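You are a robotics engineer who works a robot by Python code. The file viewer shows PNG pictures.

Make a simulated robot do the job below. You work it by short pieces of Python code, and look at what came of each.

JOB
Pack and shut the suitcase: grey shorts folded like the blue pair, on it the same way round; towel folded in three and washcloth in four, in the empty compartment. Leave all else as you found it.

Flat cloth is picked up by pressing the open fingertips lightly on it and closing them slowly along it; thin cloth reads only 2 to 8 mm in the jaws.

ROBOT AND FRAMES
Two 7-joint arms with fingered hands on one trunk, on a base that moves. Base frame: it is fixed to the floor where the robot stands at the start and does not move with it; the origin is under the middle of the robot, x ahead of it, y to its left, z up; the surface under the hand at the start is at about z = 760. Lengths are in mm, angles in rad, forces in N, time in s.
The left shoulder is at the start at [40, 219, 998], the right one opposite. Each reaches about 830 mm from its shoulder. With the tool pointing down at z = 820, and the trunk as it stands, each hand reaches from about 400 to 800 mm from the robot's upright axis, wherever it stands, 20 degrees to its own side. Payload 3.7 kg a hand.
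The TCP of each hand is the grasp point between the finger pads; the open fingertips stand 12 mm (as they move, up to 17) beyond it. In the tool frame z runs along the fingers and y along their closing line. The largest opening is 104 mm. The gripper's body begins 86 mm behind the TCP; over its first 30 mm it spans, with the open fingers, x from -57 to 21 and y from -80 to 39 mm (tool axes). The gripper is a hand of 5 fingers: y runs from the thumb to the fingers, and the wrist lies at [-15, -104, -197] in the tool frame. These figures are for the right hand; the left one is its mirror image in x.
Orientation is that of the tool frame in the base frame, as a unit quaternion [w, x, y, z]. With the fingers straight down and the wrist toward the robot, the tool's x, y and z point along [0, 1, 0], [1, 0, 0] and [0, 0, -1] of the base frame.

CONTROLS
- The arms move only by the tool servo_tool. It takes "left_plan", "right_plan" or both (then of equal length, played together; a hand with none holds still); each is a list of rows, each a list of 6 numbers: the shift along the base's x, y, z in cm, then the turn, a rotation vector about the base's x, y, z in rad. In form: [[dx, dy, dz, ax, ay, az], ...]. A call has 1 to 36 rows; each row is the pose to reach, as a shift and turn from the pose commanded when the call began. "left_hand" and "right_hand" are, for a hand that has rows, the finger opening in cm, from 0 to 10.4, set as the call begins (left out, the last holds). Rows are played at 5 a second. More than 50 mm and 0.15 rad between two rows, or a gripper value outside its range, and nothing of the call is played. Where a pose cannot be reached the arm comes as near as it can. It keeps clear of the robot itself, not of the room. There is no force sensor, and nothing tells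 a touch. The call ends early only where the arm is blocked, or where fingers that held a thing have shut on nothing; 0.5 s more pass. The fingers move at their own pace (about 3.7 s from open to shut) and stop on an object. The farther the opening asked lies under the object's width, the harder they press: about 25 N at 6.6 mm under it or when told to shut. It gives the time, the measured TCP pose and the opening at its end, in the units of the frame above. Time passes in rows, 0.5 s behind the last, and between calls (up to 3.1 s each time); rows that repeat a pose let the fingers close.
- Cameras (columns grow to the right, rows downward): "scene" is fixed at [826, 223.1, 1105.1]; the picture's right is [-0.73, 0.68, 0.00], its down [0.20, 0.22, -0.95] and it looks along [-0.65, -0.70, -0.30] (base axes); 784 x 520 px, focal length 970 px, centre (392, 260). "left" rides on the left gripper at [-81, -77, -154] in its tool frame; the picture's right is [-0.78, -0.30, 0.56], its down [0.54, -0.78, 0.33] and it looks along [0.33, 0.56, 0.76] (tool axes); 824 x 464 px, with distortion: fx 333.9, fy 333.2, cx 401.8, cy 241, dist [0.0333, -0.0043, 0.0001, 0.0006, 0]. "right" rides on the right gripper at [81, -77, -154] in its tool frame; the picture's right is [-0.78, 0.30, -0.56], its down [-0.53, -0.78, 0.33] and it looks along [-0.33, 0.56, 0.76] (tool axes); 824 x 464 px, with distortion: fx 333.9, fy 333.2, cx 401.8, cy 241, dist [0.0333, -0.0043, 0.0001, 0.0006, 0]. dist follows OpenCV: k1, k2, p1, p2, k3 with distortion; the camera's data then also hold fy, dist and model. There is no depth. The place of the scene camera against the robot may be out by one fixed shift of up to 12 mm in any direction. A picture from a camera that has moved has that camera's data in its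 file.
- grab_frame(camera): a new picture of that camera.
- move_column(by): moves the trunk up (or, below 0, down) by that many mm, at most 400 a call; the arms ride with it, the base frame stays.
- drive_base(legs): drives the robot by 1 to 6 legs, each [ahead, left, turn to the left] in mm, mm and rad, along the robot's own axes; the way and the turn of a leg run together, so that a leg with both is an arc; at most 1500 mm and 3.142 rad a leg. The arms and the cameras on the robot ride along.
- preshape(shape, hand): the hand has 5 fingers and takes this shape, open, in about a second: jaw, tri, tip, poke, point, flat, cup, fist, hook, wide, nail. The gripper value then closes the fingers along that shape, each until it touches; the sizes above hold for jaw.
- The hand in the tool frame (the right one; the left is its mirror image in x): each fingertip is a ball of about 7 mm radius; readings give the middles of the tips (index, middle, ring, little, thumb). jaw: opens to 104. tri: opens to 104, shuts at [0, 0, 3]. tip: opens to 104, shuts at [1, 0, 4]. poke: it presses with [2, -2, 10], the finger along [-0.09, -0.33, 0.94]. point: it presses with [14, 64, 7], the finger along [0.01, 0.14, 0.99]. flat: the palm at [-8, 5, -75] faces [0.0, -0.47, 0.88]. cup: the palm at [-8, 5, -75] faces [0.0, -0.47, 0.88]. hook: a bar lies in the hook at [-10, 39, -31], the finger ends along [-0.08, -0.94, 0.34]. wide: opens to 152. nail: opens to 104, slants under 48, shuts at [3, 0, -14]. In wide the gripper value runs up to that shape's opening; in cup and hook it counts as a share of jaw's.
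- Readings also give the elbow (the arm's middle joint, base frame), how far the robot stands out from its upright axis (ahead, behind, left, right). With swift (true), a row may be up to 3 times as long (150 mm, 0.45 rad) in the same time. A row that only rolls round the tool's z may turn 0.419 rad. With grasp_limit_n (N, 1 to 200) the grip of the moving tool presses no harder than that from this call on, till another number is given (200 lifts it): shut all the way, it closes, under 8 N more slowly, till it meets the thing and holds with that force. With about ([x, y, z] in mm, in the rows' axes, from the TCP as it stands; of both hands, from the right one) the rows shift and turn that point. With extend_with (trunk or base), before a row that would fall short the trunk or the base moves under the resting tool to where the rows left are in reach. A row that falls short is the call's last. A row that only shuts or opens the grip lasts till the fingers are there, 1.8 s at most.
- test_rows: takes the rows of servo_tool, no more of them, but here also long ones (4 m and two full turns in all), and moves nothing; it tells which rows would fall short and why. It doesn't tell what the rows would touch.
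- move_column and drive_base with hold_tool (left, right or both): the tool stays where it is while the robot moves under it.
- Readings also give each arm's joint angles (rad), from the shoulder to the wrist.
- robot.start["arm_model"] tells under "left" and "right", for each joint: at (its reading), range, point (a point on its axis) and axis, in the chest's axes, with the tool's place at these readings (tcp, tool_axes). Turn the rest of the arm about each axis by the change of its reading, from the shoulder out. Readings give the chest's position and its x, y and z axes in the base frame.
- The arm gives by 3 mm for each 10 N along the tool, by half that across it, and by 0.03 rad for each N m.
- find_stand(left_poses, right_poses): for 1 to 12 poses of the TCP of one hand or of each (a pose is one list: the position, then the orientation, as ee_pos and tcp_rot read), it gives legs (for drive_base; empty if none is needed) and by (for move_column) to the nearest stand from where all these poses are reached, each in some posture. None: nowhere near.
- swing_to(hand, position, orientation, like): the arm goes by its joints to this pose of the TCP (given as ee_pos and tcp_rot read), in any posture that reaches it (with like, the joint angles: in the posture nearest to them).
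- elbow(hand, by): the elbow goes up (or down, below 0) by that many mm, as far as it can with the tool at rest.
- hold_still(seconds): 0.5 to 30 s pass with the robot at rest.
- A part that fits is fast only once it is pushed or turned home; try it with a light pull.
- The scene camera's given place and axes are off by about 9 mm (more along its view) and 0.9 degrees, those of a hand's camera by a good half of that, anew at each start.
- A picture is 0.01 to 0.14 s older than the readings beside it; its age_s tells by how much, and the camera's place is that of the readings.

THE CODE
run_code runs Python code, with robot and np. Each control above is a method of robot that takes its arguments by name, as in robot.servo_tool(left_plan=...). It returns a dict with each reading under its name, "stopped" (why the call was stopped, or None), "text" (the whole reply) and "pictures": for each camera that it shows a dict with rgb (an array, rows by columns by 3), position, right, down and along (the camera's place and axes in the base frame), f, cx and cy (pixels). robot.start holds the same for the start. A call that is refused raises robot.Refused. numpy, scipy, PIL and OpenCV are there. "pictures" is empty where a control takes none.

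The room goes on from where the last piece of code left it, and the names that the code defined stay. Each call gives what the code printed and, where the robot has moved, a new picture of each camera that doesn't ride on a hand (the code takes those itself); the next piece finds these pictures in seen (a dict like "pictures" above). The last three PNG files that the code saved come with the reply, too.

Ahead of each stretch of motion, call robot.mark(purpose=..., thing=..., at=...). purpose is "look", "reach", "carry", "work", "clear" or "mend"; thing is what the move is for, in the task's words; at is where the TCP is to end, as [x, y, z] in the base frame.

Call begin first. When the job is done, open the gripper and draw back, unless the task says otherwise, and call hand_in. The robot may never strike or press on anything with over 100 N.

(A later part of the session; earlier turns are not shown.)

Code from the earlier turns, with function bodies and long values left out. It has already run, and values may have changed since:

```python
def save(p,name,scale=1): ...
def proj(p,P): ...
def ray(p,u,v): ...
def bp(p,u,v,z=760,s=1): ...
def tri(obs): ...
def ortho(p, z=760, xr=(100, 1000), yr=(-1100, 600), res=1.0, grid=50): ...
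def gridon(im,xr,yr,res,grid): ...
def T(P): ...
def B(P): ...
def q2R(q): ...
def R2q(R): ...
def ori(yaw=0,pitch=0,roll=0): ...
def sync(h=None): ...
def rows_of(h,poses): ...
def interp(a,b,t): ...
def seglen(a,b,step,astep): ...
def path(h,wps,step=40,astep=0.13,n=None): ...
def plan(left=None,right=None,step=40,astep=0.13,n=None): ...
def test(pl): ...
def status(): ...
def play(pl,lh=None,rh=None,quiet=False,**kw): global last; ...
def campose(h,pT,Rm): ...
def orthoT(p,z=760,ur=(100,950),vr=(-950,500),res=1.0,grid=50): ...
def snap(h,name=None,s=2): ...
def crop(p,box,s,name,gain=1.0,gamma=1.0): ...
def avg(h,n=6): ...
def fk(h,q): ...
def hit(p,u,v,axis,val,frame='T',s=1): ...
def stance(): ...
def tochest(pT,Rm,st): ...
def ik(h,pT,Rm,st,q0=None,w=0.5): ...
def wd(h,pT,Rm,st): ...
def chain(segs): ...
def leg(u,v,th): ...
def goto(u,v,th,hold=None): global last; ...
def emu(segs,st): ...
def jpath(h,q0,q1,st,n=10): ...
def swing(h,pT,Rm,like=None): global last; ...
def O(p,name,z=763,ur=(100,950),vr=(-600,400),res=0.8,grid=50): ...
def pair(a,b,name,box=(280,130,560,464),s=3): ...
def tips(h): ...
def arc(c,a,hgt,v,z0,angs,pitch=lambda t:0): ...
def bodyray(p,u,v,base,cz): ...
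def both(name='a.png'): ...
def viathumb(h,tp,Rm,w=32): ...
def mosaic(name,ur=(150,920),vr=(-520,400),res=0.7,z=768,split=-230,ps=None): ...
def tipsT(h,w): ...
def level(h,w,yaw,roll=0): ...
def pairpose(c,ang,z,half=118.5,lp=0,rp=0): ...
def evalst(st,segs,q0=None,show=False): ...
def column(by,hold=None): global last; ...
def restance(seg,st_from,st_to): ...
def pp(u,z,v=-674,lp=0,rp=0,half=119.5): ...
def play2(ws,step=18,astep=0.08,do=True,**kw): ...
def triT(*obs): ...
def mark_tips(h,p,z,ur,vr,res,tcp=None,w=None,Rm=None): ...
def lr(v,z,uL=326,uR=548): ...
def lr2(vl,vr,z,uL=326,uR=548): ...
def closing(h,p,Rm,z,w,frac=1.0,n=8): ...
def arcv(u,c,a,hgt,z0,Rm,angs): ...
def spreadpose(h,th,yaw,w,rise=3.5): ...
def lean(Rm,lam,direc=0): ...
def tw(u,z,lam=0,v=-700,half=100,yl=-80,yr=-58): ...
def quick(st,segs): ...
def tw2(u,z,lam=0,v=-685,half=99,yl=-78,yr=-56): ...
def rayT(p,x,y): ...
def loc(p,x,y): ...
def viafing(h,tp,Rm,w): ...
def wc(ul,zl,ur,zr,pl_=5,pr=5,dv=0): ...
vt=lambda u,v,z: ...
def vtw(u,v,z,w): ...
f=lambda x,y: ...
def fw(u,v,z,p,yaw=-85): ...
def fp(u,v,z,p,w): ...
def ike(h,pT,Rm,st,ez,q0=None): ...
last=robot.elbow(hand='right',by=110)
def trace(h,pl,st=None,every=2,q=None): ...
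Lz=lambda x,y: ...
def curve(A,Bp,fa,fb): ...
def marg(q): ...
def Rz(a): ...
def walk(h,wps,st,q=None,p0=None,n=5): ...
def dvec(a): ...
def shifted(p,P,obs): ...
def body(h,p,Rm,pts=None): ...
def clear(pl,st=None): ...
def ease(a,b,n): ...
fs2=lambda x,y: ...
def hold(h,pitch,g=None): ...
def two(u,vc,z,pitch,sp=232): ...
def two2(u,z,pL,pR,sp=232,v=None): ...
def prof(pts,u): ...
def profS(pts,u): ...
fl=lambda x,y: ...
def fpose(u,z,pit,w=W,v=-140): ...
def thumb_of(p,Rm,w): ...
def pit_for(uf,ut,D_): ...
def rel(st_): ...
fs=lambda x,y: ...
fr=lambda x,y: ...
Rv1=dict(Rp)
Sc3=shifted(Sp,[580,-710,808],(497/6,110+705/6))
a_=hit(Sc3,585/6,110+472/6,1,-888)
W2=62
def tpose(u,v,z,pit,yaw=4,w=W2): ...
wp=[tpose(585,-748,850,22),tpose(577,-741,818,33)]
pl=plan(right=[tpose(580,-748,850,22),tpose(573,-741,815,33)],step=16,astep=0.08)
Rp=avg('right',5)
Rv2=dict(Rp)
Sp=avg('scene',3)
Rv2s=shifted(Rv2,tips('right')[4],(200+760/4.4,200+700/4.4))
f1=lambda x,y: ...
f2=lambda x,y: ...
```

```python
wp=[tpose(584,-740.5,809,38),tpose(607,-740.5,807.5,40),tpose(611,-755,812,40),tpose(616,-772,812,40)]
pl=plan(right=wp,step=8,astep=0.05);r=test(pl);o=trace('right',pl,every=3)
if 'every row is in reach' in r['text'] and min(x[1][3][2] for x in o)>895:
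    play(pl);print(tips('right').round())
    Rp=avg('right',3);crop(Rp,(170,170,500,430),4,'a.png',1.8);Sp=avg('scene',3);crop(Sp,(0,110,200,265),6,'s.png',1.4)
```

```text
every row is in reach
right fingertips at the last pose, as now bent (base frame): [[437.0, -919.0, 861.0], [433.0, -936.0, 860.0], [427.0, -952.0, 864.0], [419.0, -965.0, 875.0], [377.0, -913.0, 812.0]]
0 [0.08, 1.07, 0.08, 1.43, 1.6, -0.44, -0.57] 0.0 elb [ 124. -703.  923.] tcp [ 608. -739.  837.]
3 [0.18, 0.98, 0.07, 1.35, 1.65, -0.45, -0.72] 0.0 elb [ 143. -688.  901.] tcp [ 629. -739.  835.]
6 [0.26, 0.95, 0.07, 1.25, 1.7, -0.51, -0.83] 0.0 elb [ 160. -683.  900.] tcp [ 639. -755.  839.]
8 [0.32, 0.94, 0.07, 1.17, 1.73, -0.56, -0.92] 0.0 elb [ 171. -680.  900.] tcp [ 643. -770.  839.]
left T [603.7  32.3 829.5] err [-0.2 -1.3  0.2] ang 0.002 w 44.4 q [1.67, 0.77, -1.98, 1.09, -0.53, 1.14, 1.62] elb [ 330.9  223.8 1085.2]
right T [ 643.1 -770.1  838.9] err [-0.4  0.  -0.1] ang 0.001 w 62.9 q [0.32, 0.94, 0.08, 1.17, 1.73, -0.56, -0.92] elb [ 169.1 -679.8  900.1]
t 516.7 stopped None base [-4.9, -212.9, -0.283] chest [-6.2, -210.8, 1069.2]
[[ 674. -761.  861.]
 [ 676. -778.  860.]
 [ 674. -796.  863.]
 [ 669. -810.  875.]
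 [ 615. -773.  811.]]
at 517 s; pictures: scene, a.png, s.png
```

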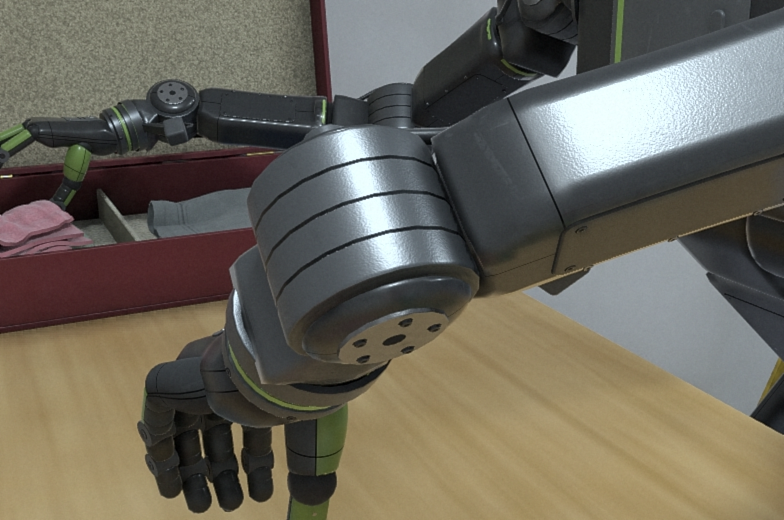

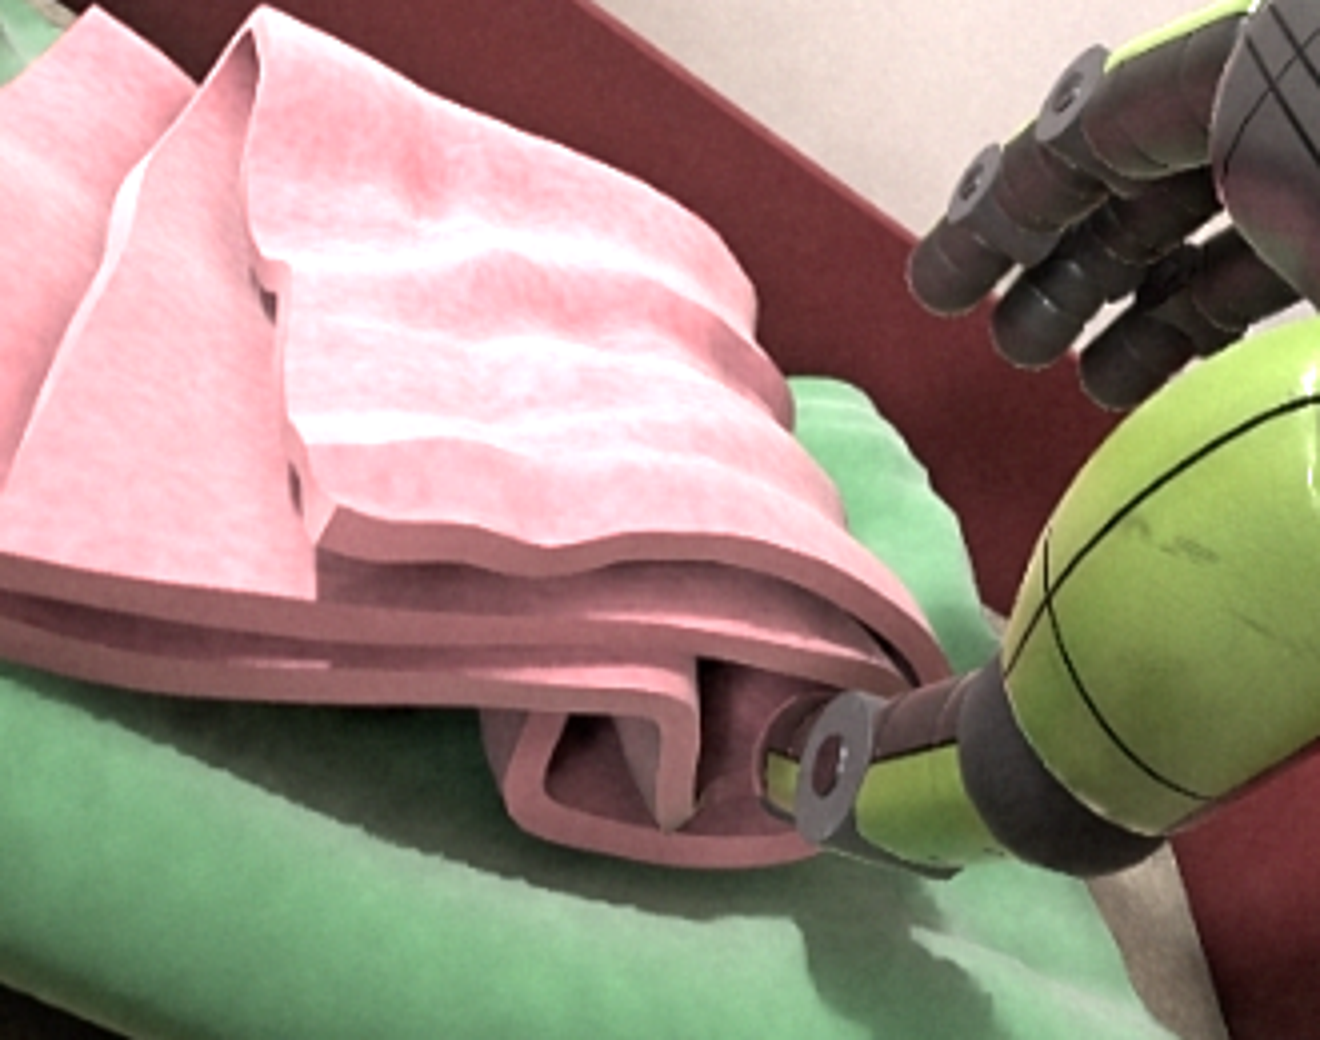

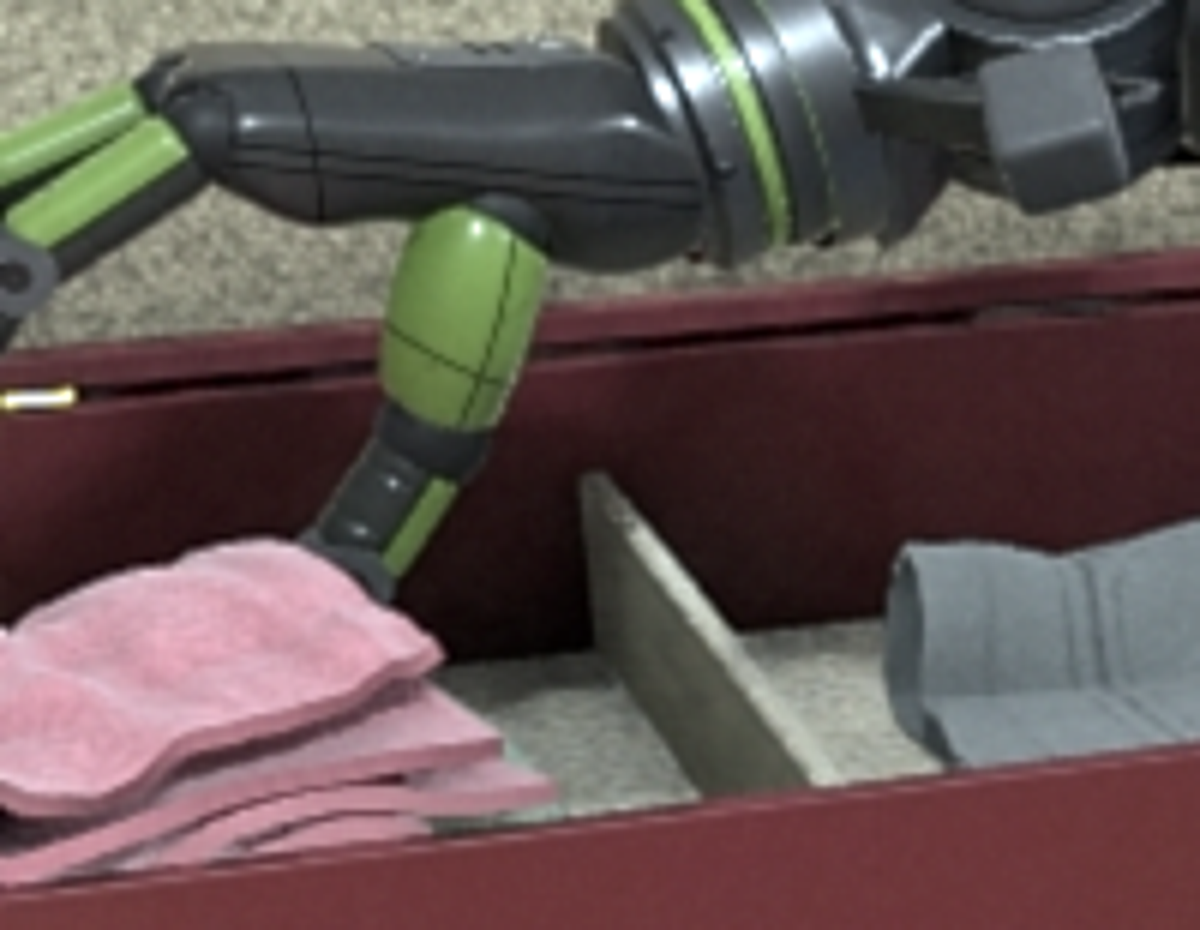

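```python
Rp=avg('right',8);crop(Rp,(40,130,460,420),3.2,'a.png',1.5);crop(Rp,(270,310,410,400),9,'b.png',2.2)
Rv3=dict(Rp);Rv3['position']=np.array(Rp['position'])+q2R(last['right_tcp_rot'])@np.array([-3.5,-4,1.5])
Rv3=shifted(Rv3,tips('right')[4],(170+815/4,170+755/4))
print([hit(Rv3,170+x/4,170+y/4,0,603).round().tolist() for x,y in((0,650),(400,690),(680,700),(668,820),(555,720),(520,800),(660,850),(820,850),(900,690),(600,630),(0,565),(325,530))])
```

```text
[[603.0, -689.0, 783.0], [603.0, -724.0, 801.0], [603.0, -750.0, 817.0], [603.0, -758.0, 802.0], [603.0, -740.0, 807.0], [603.0, -743.0, 795.0], [603.0, -760.0, 798.0], [603.0, -775.0, 809.0], [603.0, -769.0, 832.0], [603.0, -737.0, 819.0], [603.0, -684.0, 792.0], [603.0, -708.0, 814.0]]
at 517 s; pictures: a.png, b.png
```

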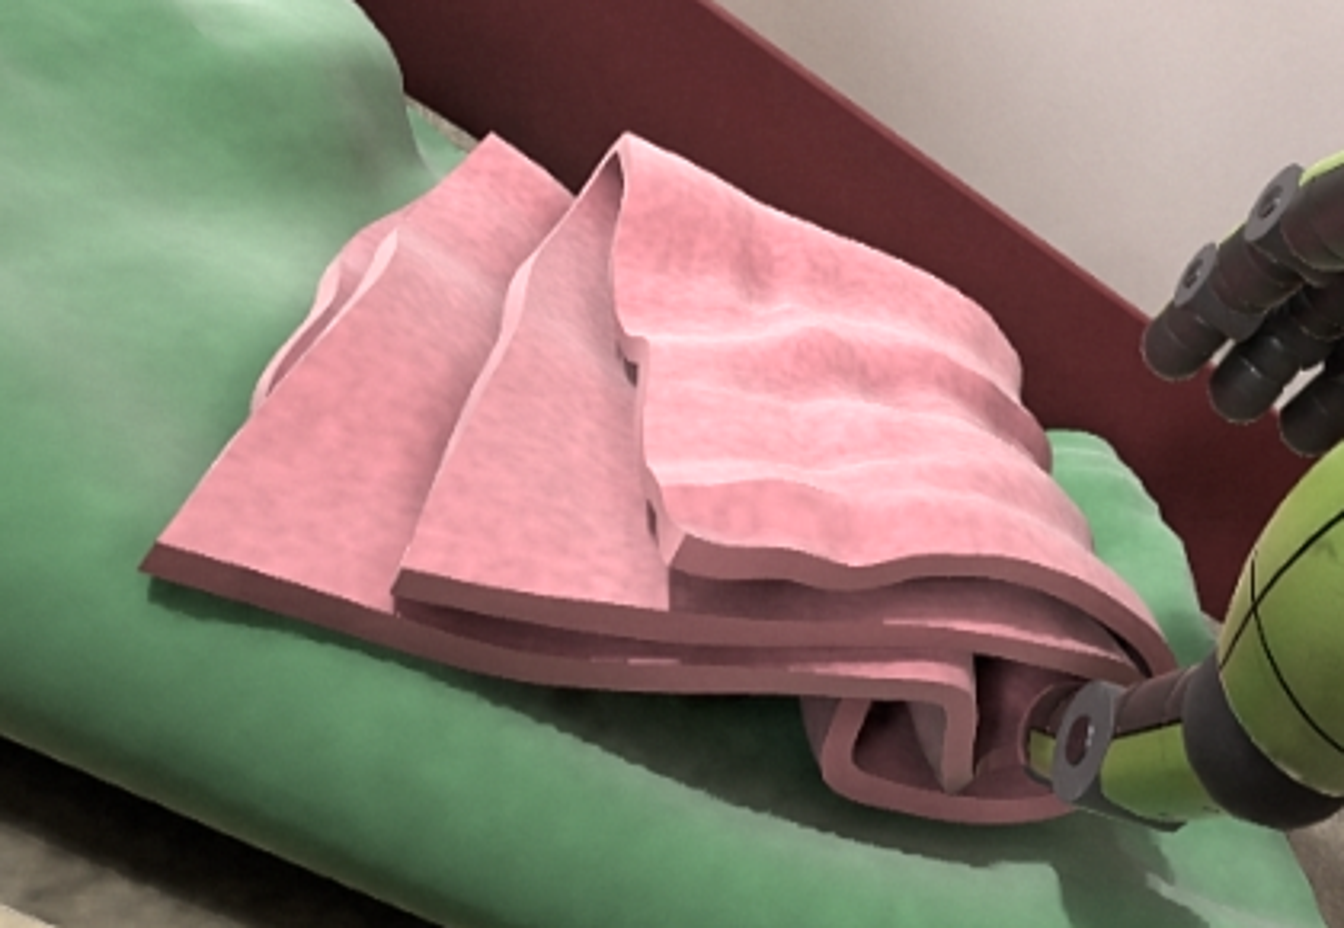

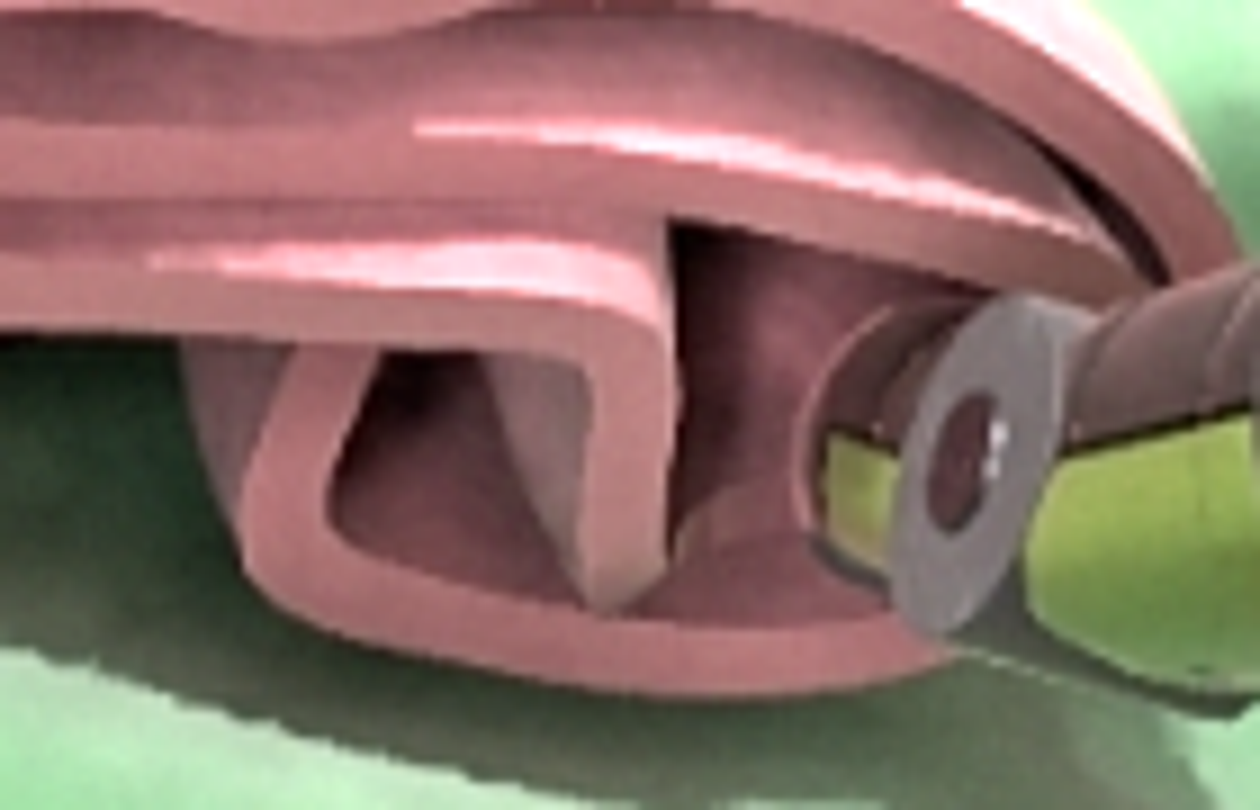

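```python
rows=[];w=62.9;n=11
for i in range(n+1):
    w=max(6,62.9-5.6*(i+1));s=min(1,(i+1)/n)
    p,Rm=tpose(616+5*s,-772+3*s,812+17*s,40+4*s,w=w);rows.append((B(p),Rm))
p,Rm=tpose(622,-769,838,44,w=6);rows+= [interp(rows[-1],(B(p),Rm),s) for s in(0.5,1)]
pl={'right':rows};r=test(pl);o=trace('right',pl,every=4)
if 'every row is in reach' in r['text'] and min(x[1][3][2] for x in o)>885:
    play(pl,rh=0,grasp_limit_n=10);print(tips('right').round())
    Rp=avg('right',3);crop(Rp,(90,150,500,430),3.2,'a.png',1.6);Sp=avg('scene',3);crop(Sp,(0,110,200,265),6,'s.png',1.4)
```

```text
every row is in reach
right fingertips at the last pose, as now bent (base frame): [[420.0, -913.0, 871.0], [417.0, -930.0, 871.0], [411.0, -946.0, 874.0], [402.0, -958.0, 885.0], [364.0, -907.0, 818.0]]
0 [0.31, 0.93, 0.09, 1.17, 1.74, -0.56, -0.93] 0.0 elb [ 169. -679.  898.] tcp [ 642. -770.  839.]
4 [0.26, 0.92, 0.14, 1.2, 1.77, -0.55, -0.96] 0.0 elb [ 161. -677.  892.] tcp [ 635. -769.  839.]
8 [0.22, 0.9, 0.19, 1.23, 1.8, -0.55, -1.01] 0.0 elb [ 154. -674.  885.] tcp [ 628. -769.  838.]
12 [0.21, 0.9, 0.2, 1.24, 1.8, -0.55, -1.01] 0.0 elb [ 152. -674.  885.] tcp [ 627. -769.  843.]
13 [0.21, 0.91, 0.2, 1.25, 1.8, -0.54, -0.99] 0.0 elb [ 152. -676.  887.] tcp [ 627. -769.  847.]
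at 517 s; pictures: scene
```

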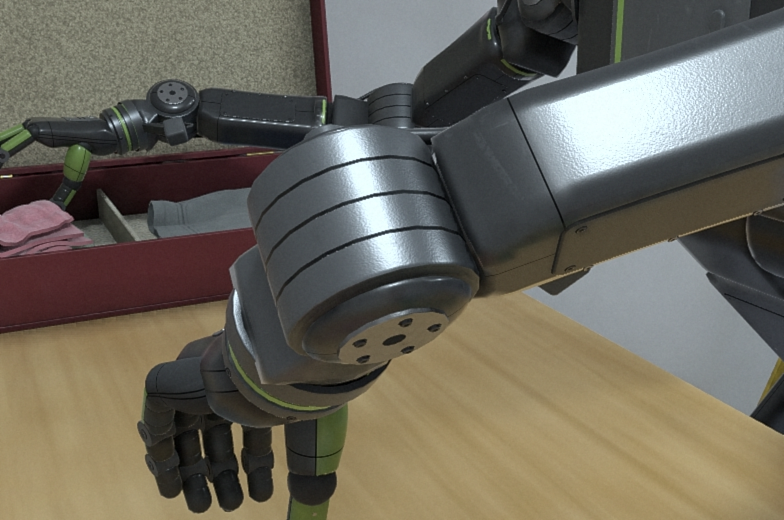

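```python
rows=[];n=11
for i in range(n+1):
    w=max(6,62.9-5.6*(i+1));s=min(1,(i+1)/n)
    p,Rm=tpose(616+5*s,-772+3*s,812+17*s,40-1.5*s,w=w);rows.append((B(p),Rm))
p,Rm=tpose(622,-769,838,39,w=6);rows+= [interp(rows[-1],(B(p),Rm),s) for s in(0.5,1)]
pl={'right':rows};r=test(pl);o=trace('right',pl,every=4)
if 'every row is in reach' in r['text'] and min(x[1][3][2] for x in o)>893:
    play(pl,rh=0,grasp_limit_n=10);print(tips('right').round())
    Rp=avg('right',3);crop(Rp,(90,150,500,430),3.2,'a.png',1.6);Sp=avg('scene',3);crop(Sp,(0,110,200,265),6,'s.png',1.4)
```

```text
every row is in reach
right fingertips at the last pose, as now bent (base frame): [[423.0, -914.0, 868.0], [420.0, -930.0, 868.0], [413.0, -946.0, 871.0], [405.0, -959.0, 882.0], [363.0, -907.0, 820.0]]
0 [0.32, 0.94, 0.08, 1.17, 1.73, -0.56, -0.91] 0.0 elb [ 170. -680.  900.] tcp [ 642. -770.  839.]
4 [0.28, 0.95, 0.09, 1.2, 1.73, -0.55, -0.89] 0.0 elb [ 163. -683.  901.] tcp [ 636. -769.  838.]
8 [0.24, 0.97, 0.1, 1.23, 1.73, -0.55, -0.86] 0.0 elb [ 155. -686.  903.] tcp [ 629. -769.  837.]
12 [0.24, 0.98, 0.1, 1.24, 1.72, -0.55, -0.84] 0.0 elb [ 153. -688.  906.] tcp [ 628. -769.  842.]
13 [0.24, 0.99, 0.1, 1.25, 1.72, -0.55, -0.83] 0.0 elb [ 153. -689.  908.] tcp [ 628. -769.  847.]
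left T [603.8  32.2 829.3] err [-0.1 -1.4  0. ] ang 0.003 w 44.4 q [1.66, 0.77, -1.98, 1.09, -0.53, 1.14, 1.62] elb [ 330.9  223.8 1085.2]
right T [ 627.9 -769.3  846.1] err [-0.4 -0.7 -0.8] ang 0.006 w 0.0 q [0.24, 1.0, 0.09, 1.24, 1.74, -0.54, -0.83] elb [ 150.7 -691.4  912. ]
t 520.3 stopped None base [-4.9, -212.9, -0.283] chest [-6.1, -210.7, 1070.3]
[[ 635. -763.  845.]
 [ 633. -779.  846.]
 [ 630. -797.  845.]
 [ 625. -813.  857.]
 [ 621. -769.  835.]]
at 521 s; pictures: scene, a.png, s.png
```

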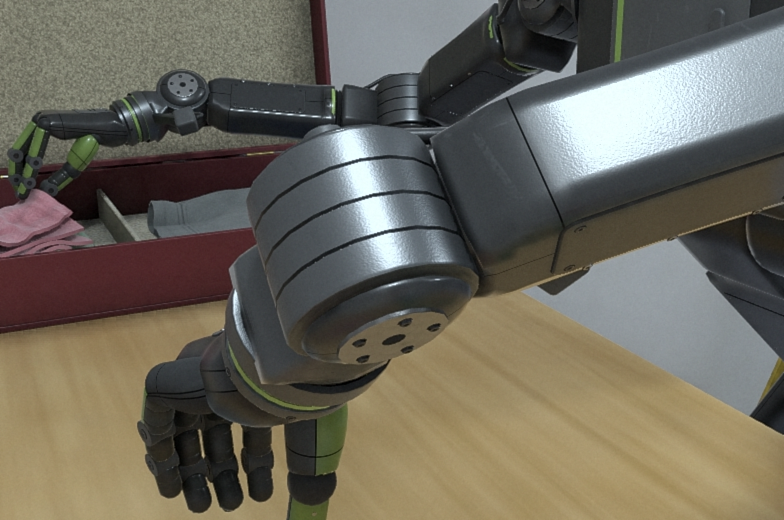

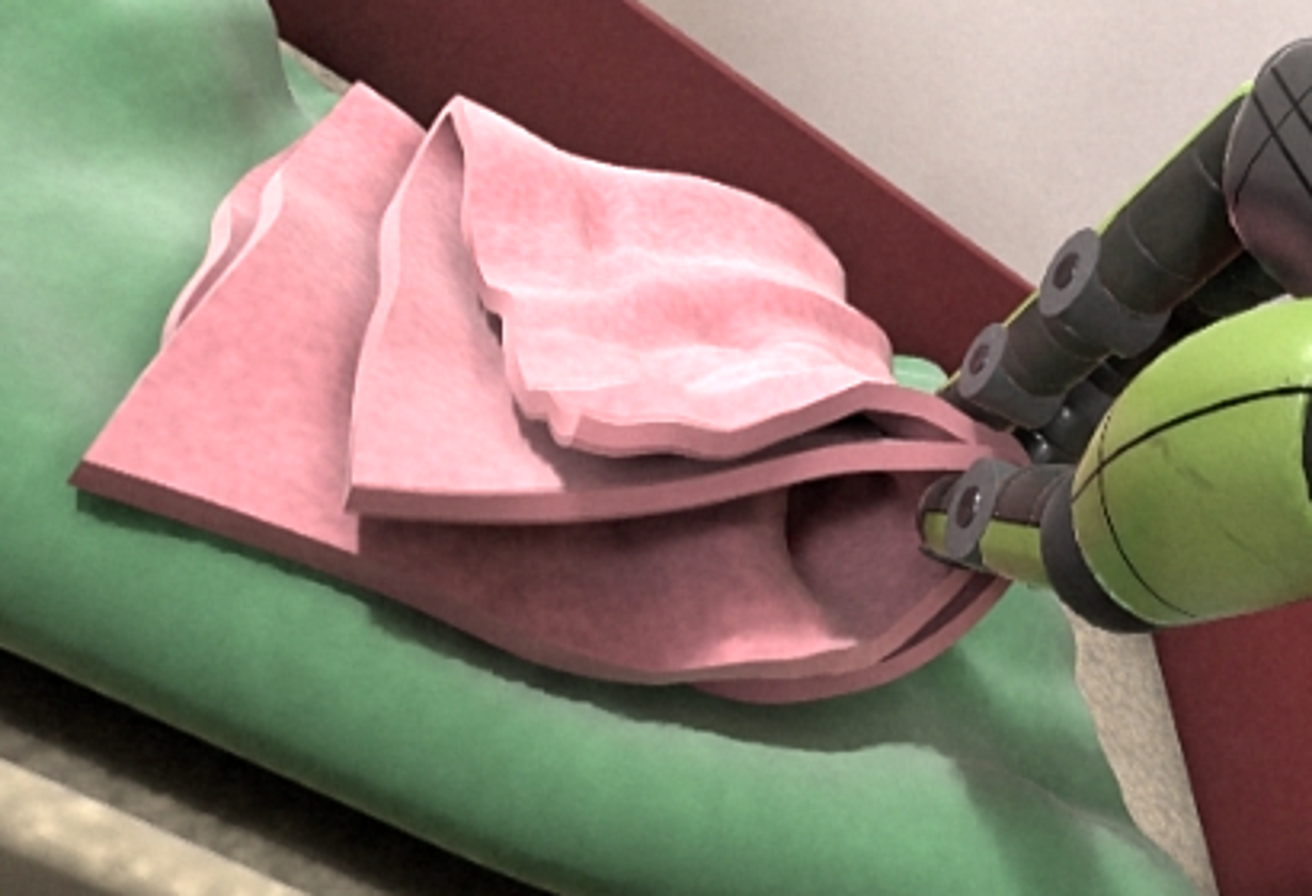

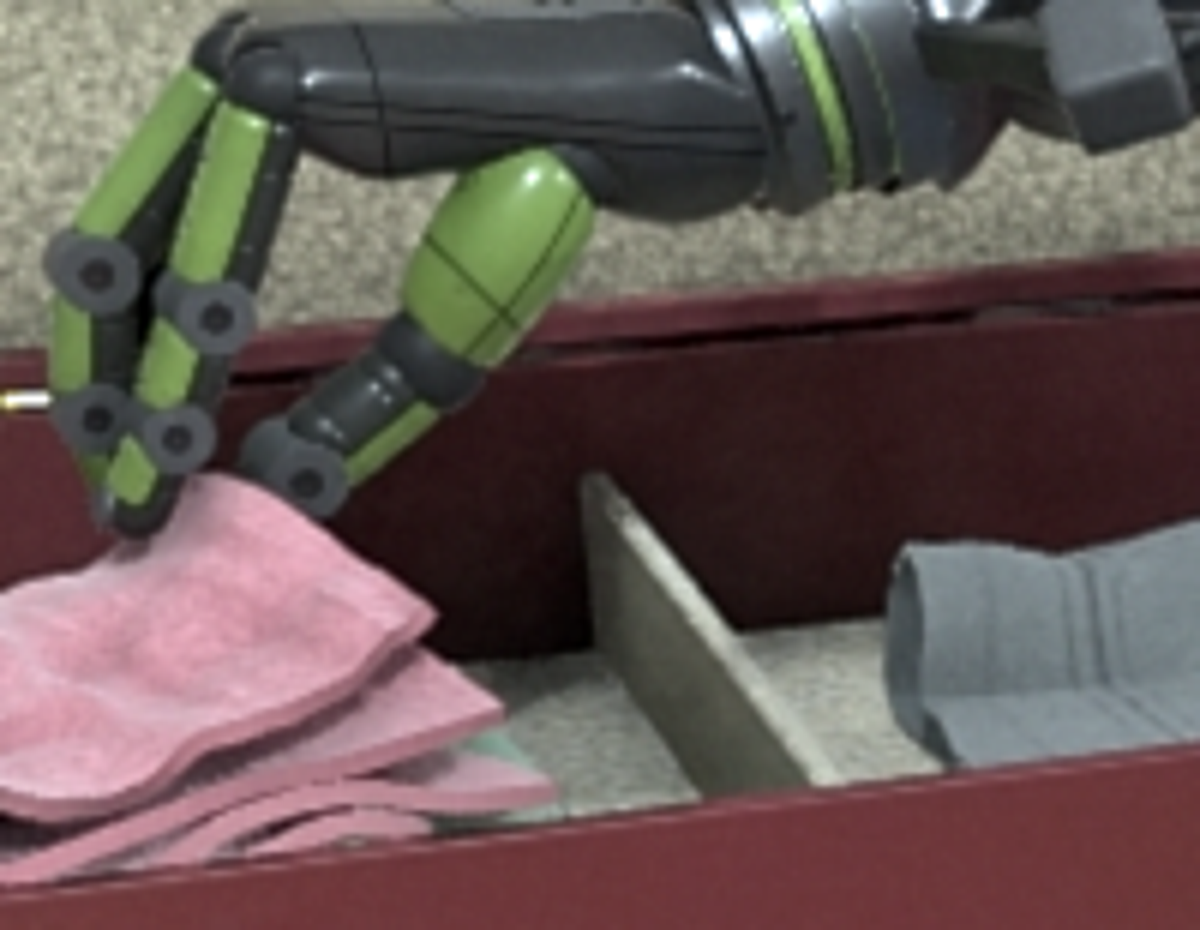

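```python
wp=[tpose(622,-770,827,39,w=2),tpose(621,-763,819,39,w=2),tpose(619,-747,815,39,w=2)]
pl=plan(right=wp,step=7,astep=0.05);r=test(pl);o=trace('right',pl,every=4)
if 'every row is in reach' in r['text'] and min(x[1][3][2] for x in o)>888:
    play(pl);print(tips('right').round())
    Rp=avg('right',3);crop(Rp,(130,150,540,430),3.2,'a.png',1.6);Sp=avg('scene',3);crop(Sp,(0,110,200,265),6,'s.png',1.4)
```

```text
every row is in reach
right fingertips at the last pose, as now bent (base frame): [[401.0, -886.0, 823.0], [396.0, -901.0, 822.0], [387.0, -918.0, 822.0], [377.0, -931.0, 833.0], [386.0, -889.0, 811.0]]
0 [0.23, 0.98, 0.09, 1.24, 1.75, -0.53, -0.86] 0.0 elb [ 152. -689.  907.] tcp [ 627. -769.  840.]
4 [0.18, 0.96, 0.09, 1.29, 1.73, -0.48, -0.84] 0.0 elb [ 144. -685.  899.] tcp [ 625. -753.  824.]
5 [0.16, 0.97, 0.08, 1.32, 1.71, -0.46, -0.81] 0.0 elb [ 141. -685.  899.] tcp [ 624. -747.  823.]
left T [603.8  32.3 829.4] err [-0.1 -1.3  0.1] ang 0.003 w 44.4 q [1.66, 0.77, -1.98, 1.09, -0.53, 1.14, 1.62] elb [ 330.9  223.8 1085.2]
right T [ 623.1 -746.8  821.9] err [-0.6 -0.1 -0.8] ang 0.006 w 0.0 q [0.16, 0.97, 0.09, 1.32, 1.7, -0.46, -0.8] elb [ 139.6 -685.3  899.1]
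t 522.1 stopped None base [-4.9, -212.9, -0.283] chest [-6.2, -210.6, 1070.3]
[[ 630. -740.  821.]
 [ 629. -756.  821.]
 [ 625. -774.  821.]
 [ 620. -790.  833.]
 [ 617. -747.  811.]]
at 522 s; pictures: scene, a.png, s.png
```

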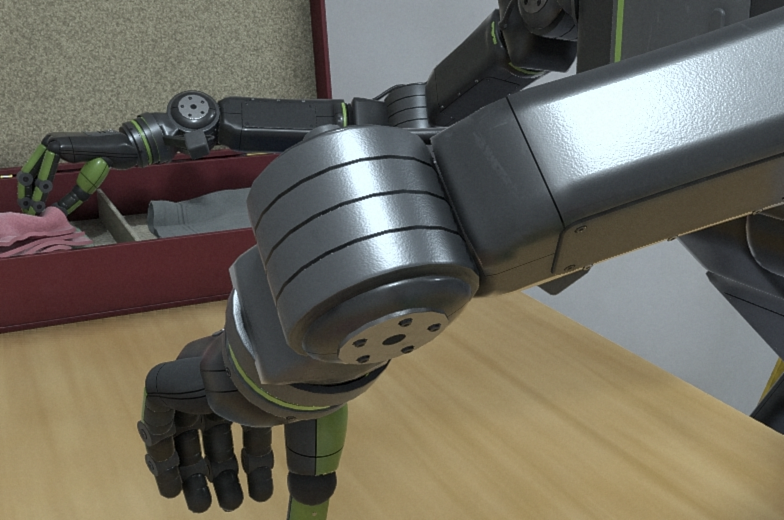

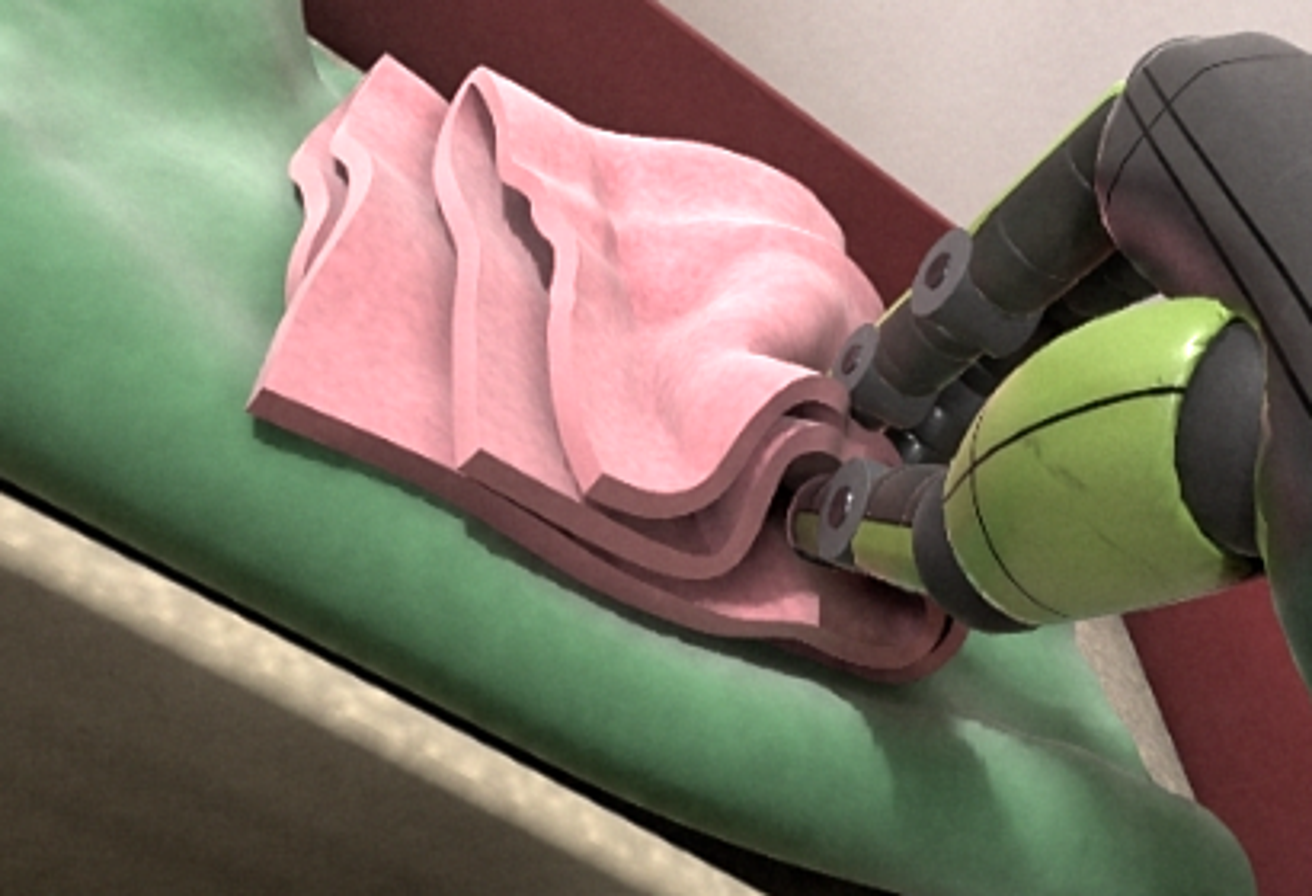

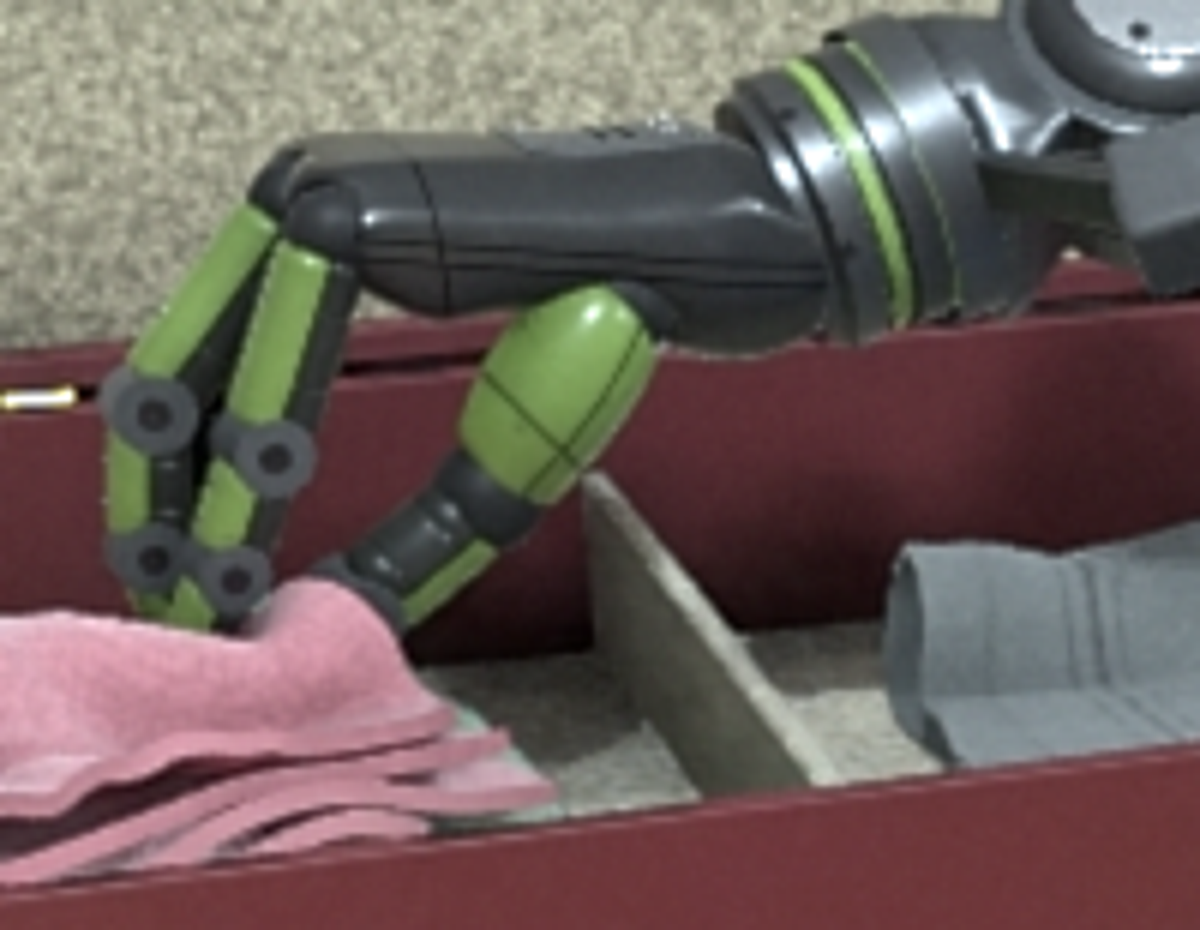

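```python
wp=[tpose(619,-746,828,39,w=2),tpose(618,-741,841,39,w=2)]
pl=plan(right=wp,step=9,astep=0.05)
play(pl);print(tips('right').round())
Rp=avg('right',3);crop(Rp,(130,150,540,430),3.2,'a.png',1.6);Sp=avg('scene',3);crop(Sp,(0,110,200,265),6,'s.png',1.4)
```

```text
left T [603.7  32.3 829.4] err [-0.2 -1.3  0.1] ang 0.003 w 44.4 q [1.66, 0.77, -1.98, 1.09, -0.53, 1.14, 1.62] elb [ 330.9  223.8 1085.2]
right T [ 622.8 -740.9  847.9] err [ 0.1 -0.3 -0.8] ang 0.006 w 0.0 q [0.14, 1.04, 0.08, 1.39, 1.64, -0.45, -0.65] elb [ 134.4 -695.9  916. ]
t 523.4 stopped None base [-4.9, -212.9, -0.283] chest [-6.3, -210.6, 1070.3]
[[ 630. -735.  847.]
 [ 628. -750.  847.]
 [ 625. -769.  847.]
 [ 620. -785.  859.]
 [ 616. -741.  837.]]
at 523 s; pictures: scene, a.png, s.png
```

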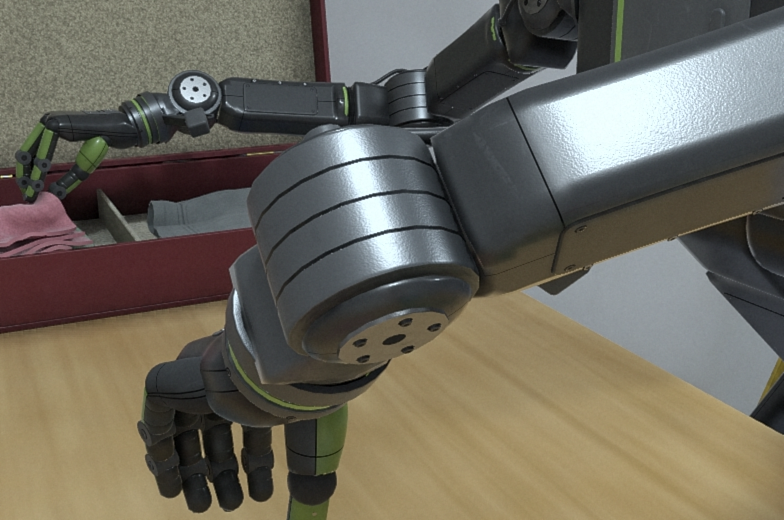

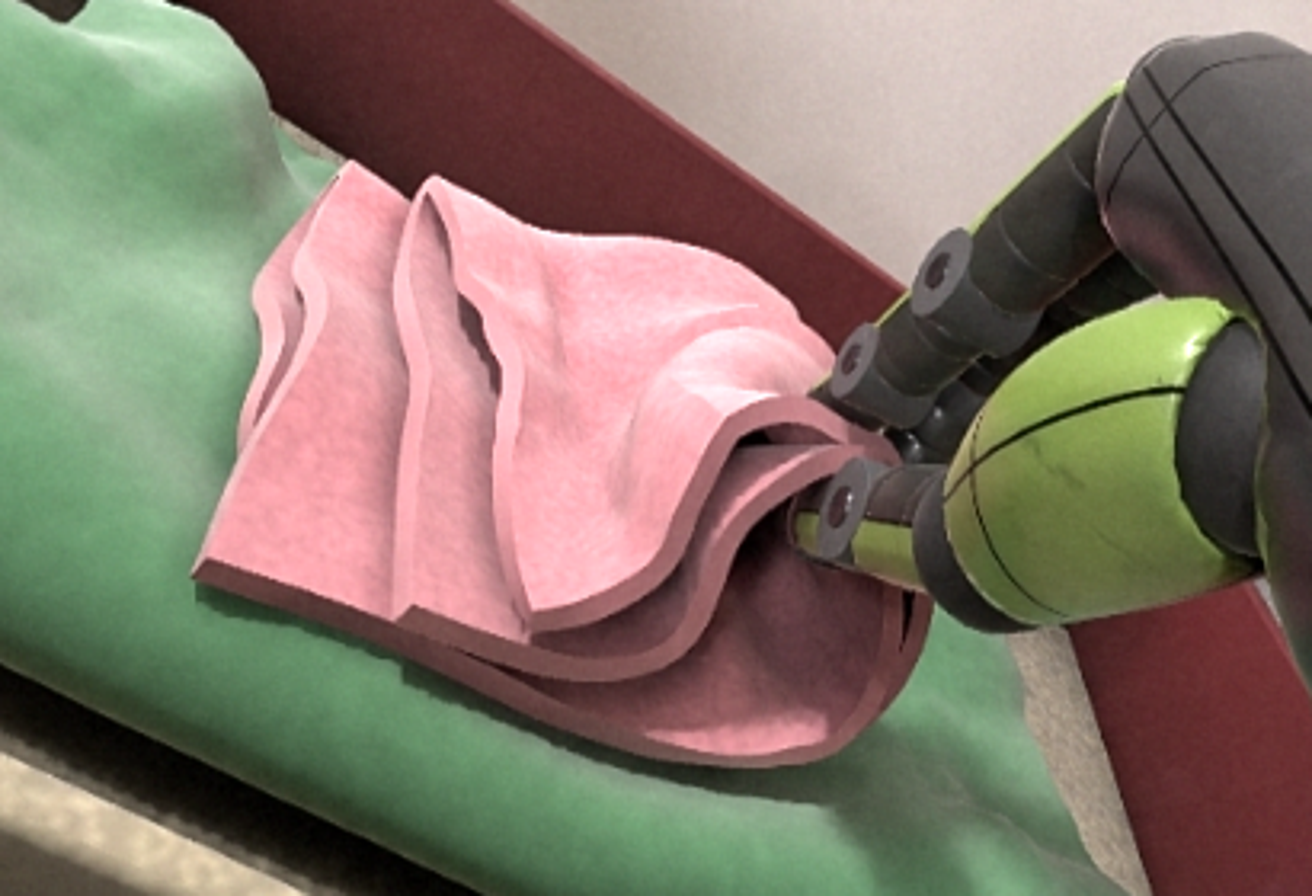

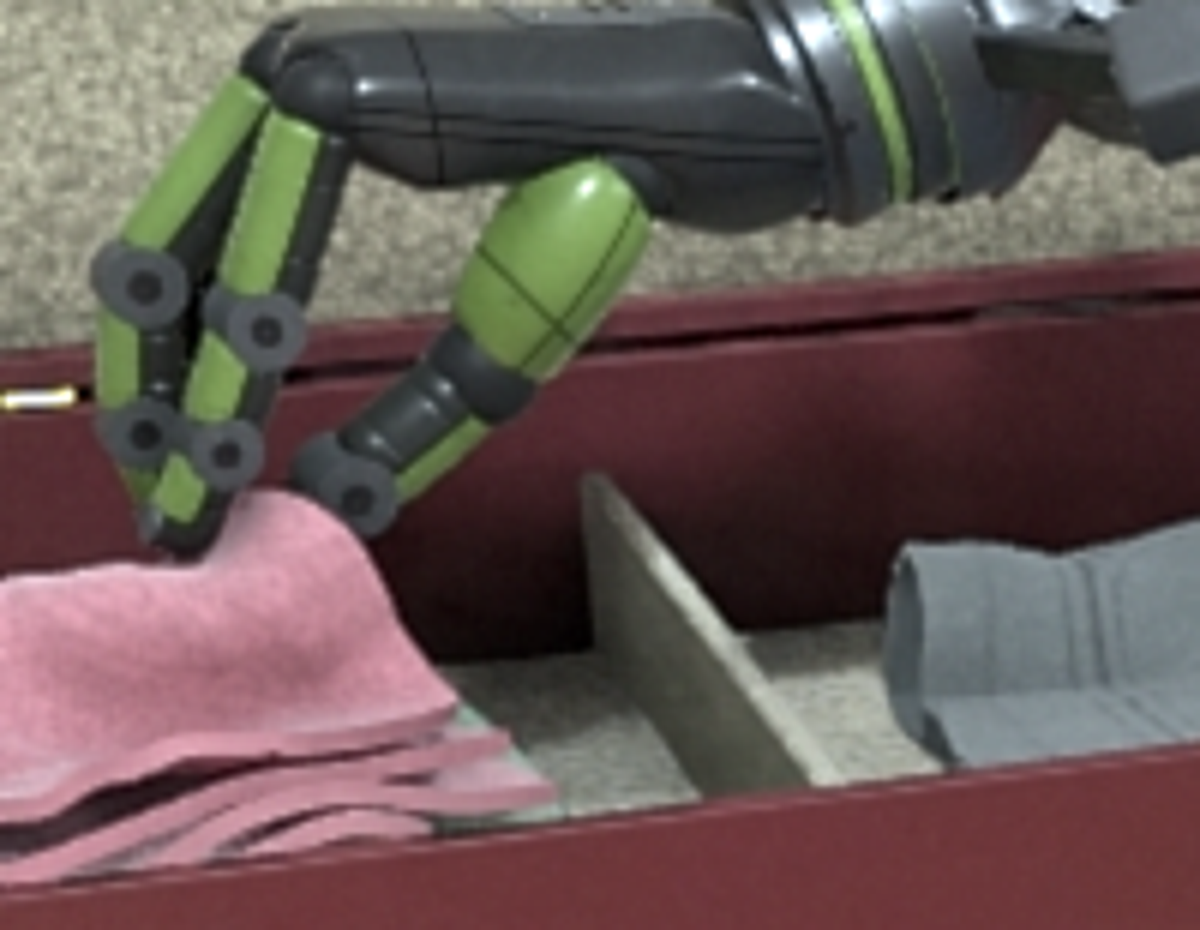

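```python
import inspect
status()
pr=avg('right',4); ps=avg('scene',4)
crop(pr,(0,0,824,464),1.7,'r.png')
crop(ps,(0,0,784,520),1.7,'s.png')
```

```text
left T [603.7  32.3 829.4] err [-0.2 -1.3  0.1] ang 0.003 w 44.4 q [1.66, 0.77, -1.98, 1.09, -0.53, 1.14, 1.62] elb [ 330.9  223.8 1085.2]
right T [ 622.8 -740.9  847.9] err [ 0.1 -0.3 -0.8] ang 0.006 w 0.0 q [0.14, 1.04, 0.08, 1.39, 1.64, -0.45, -0.65] elb [ 134.4 -695.9  916. ]
t 523.4 stopped None base [-4.9, -212.9, -0.283] chest [-6.3, -210.6, 1070.3]
at 523 s; pictures: r.png, s.png
```

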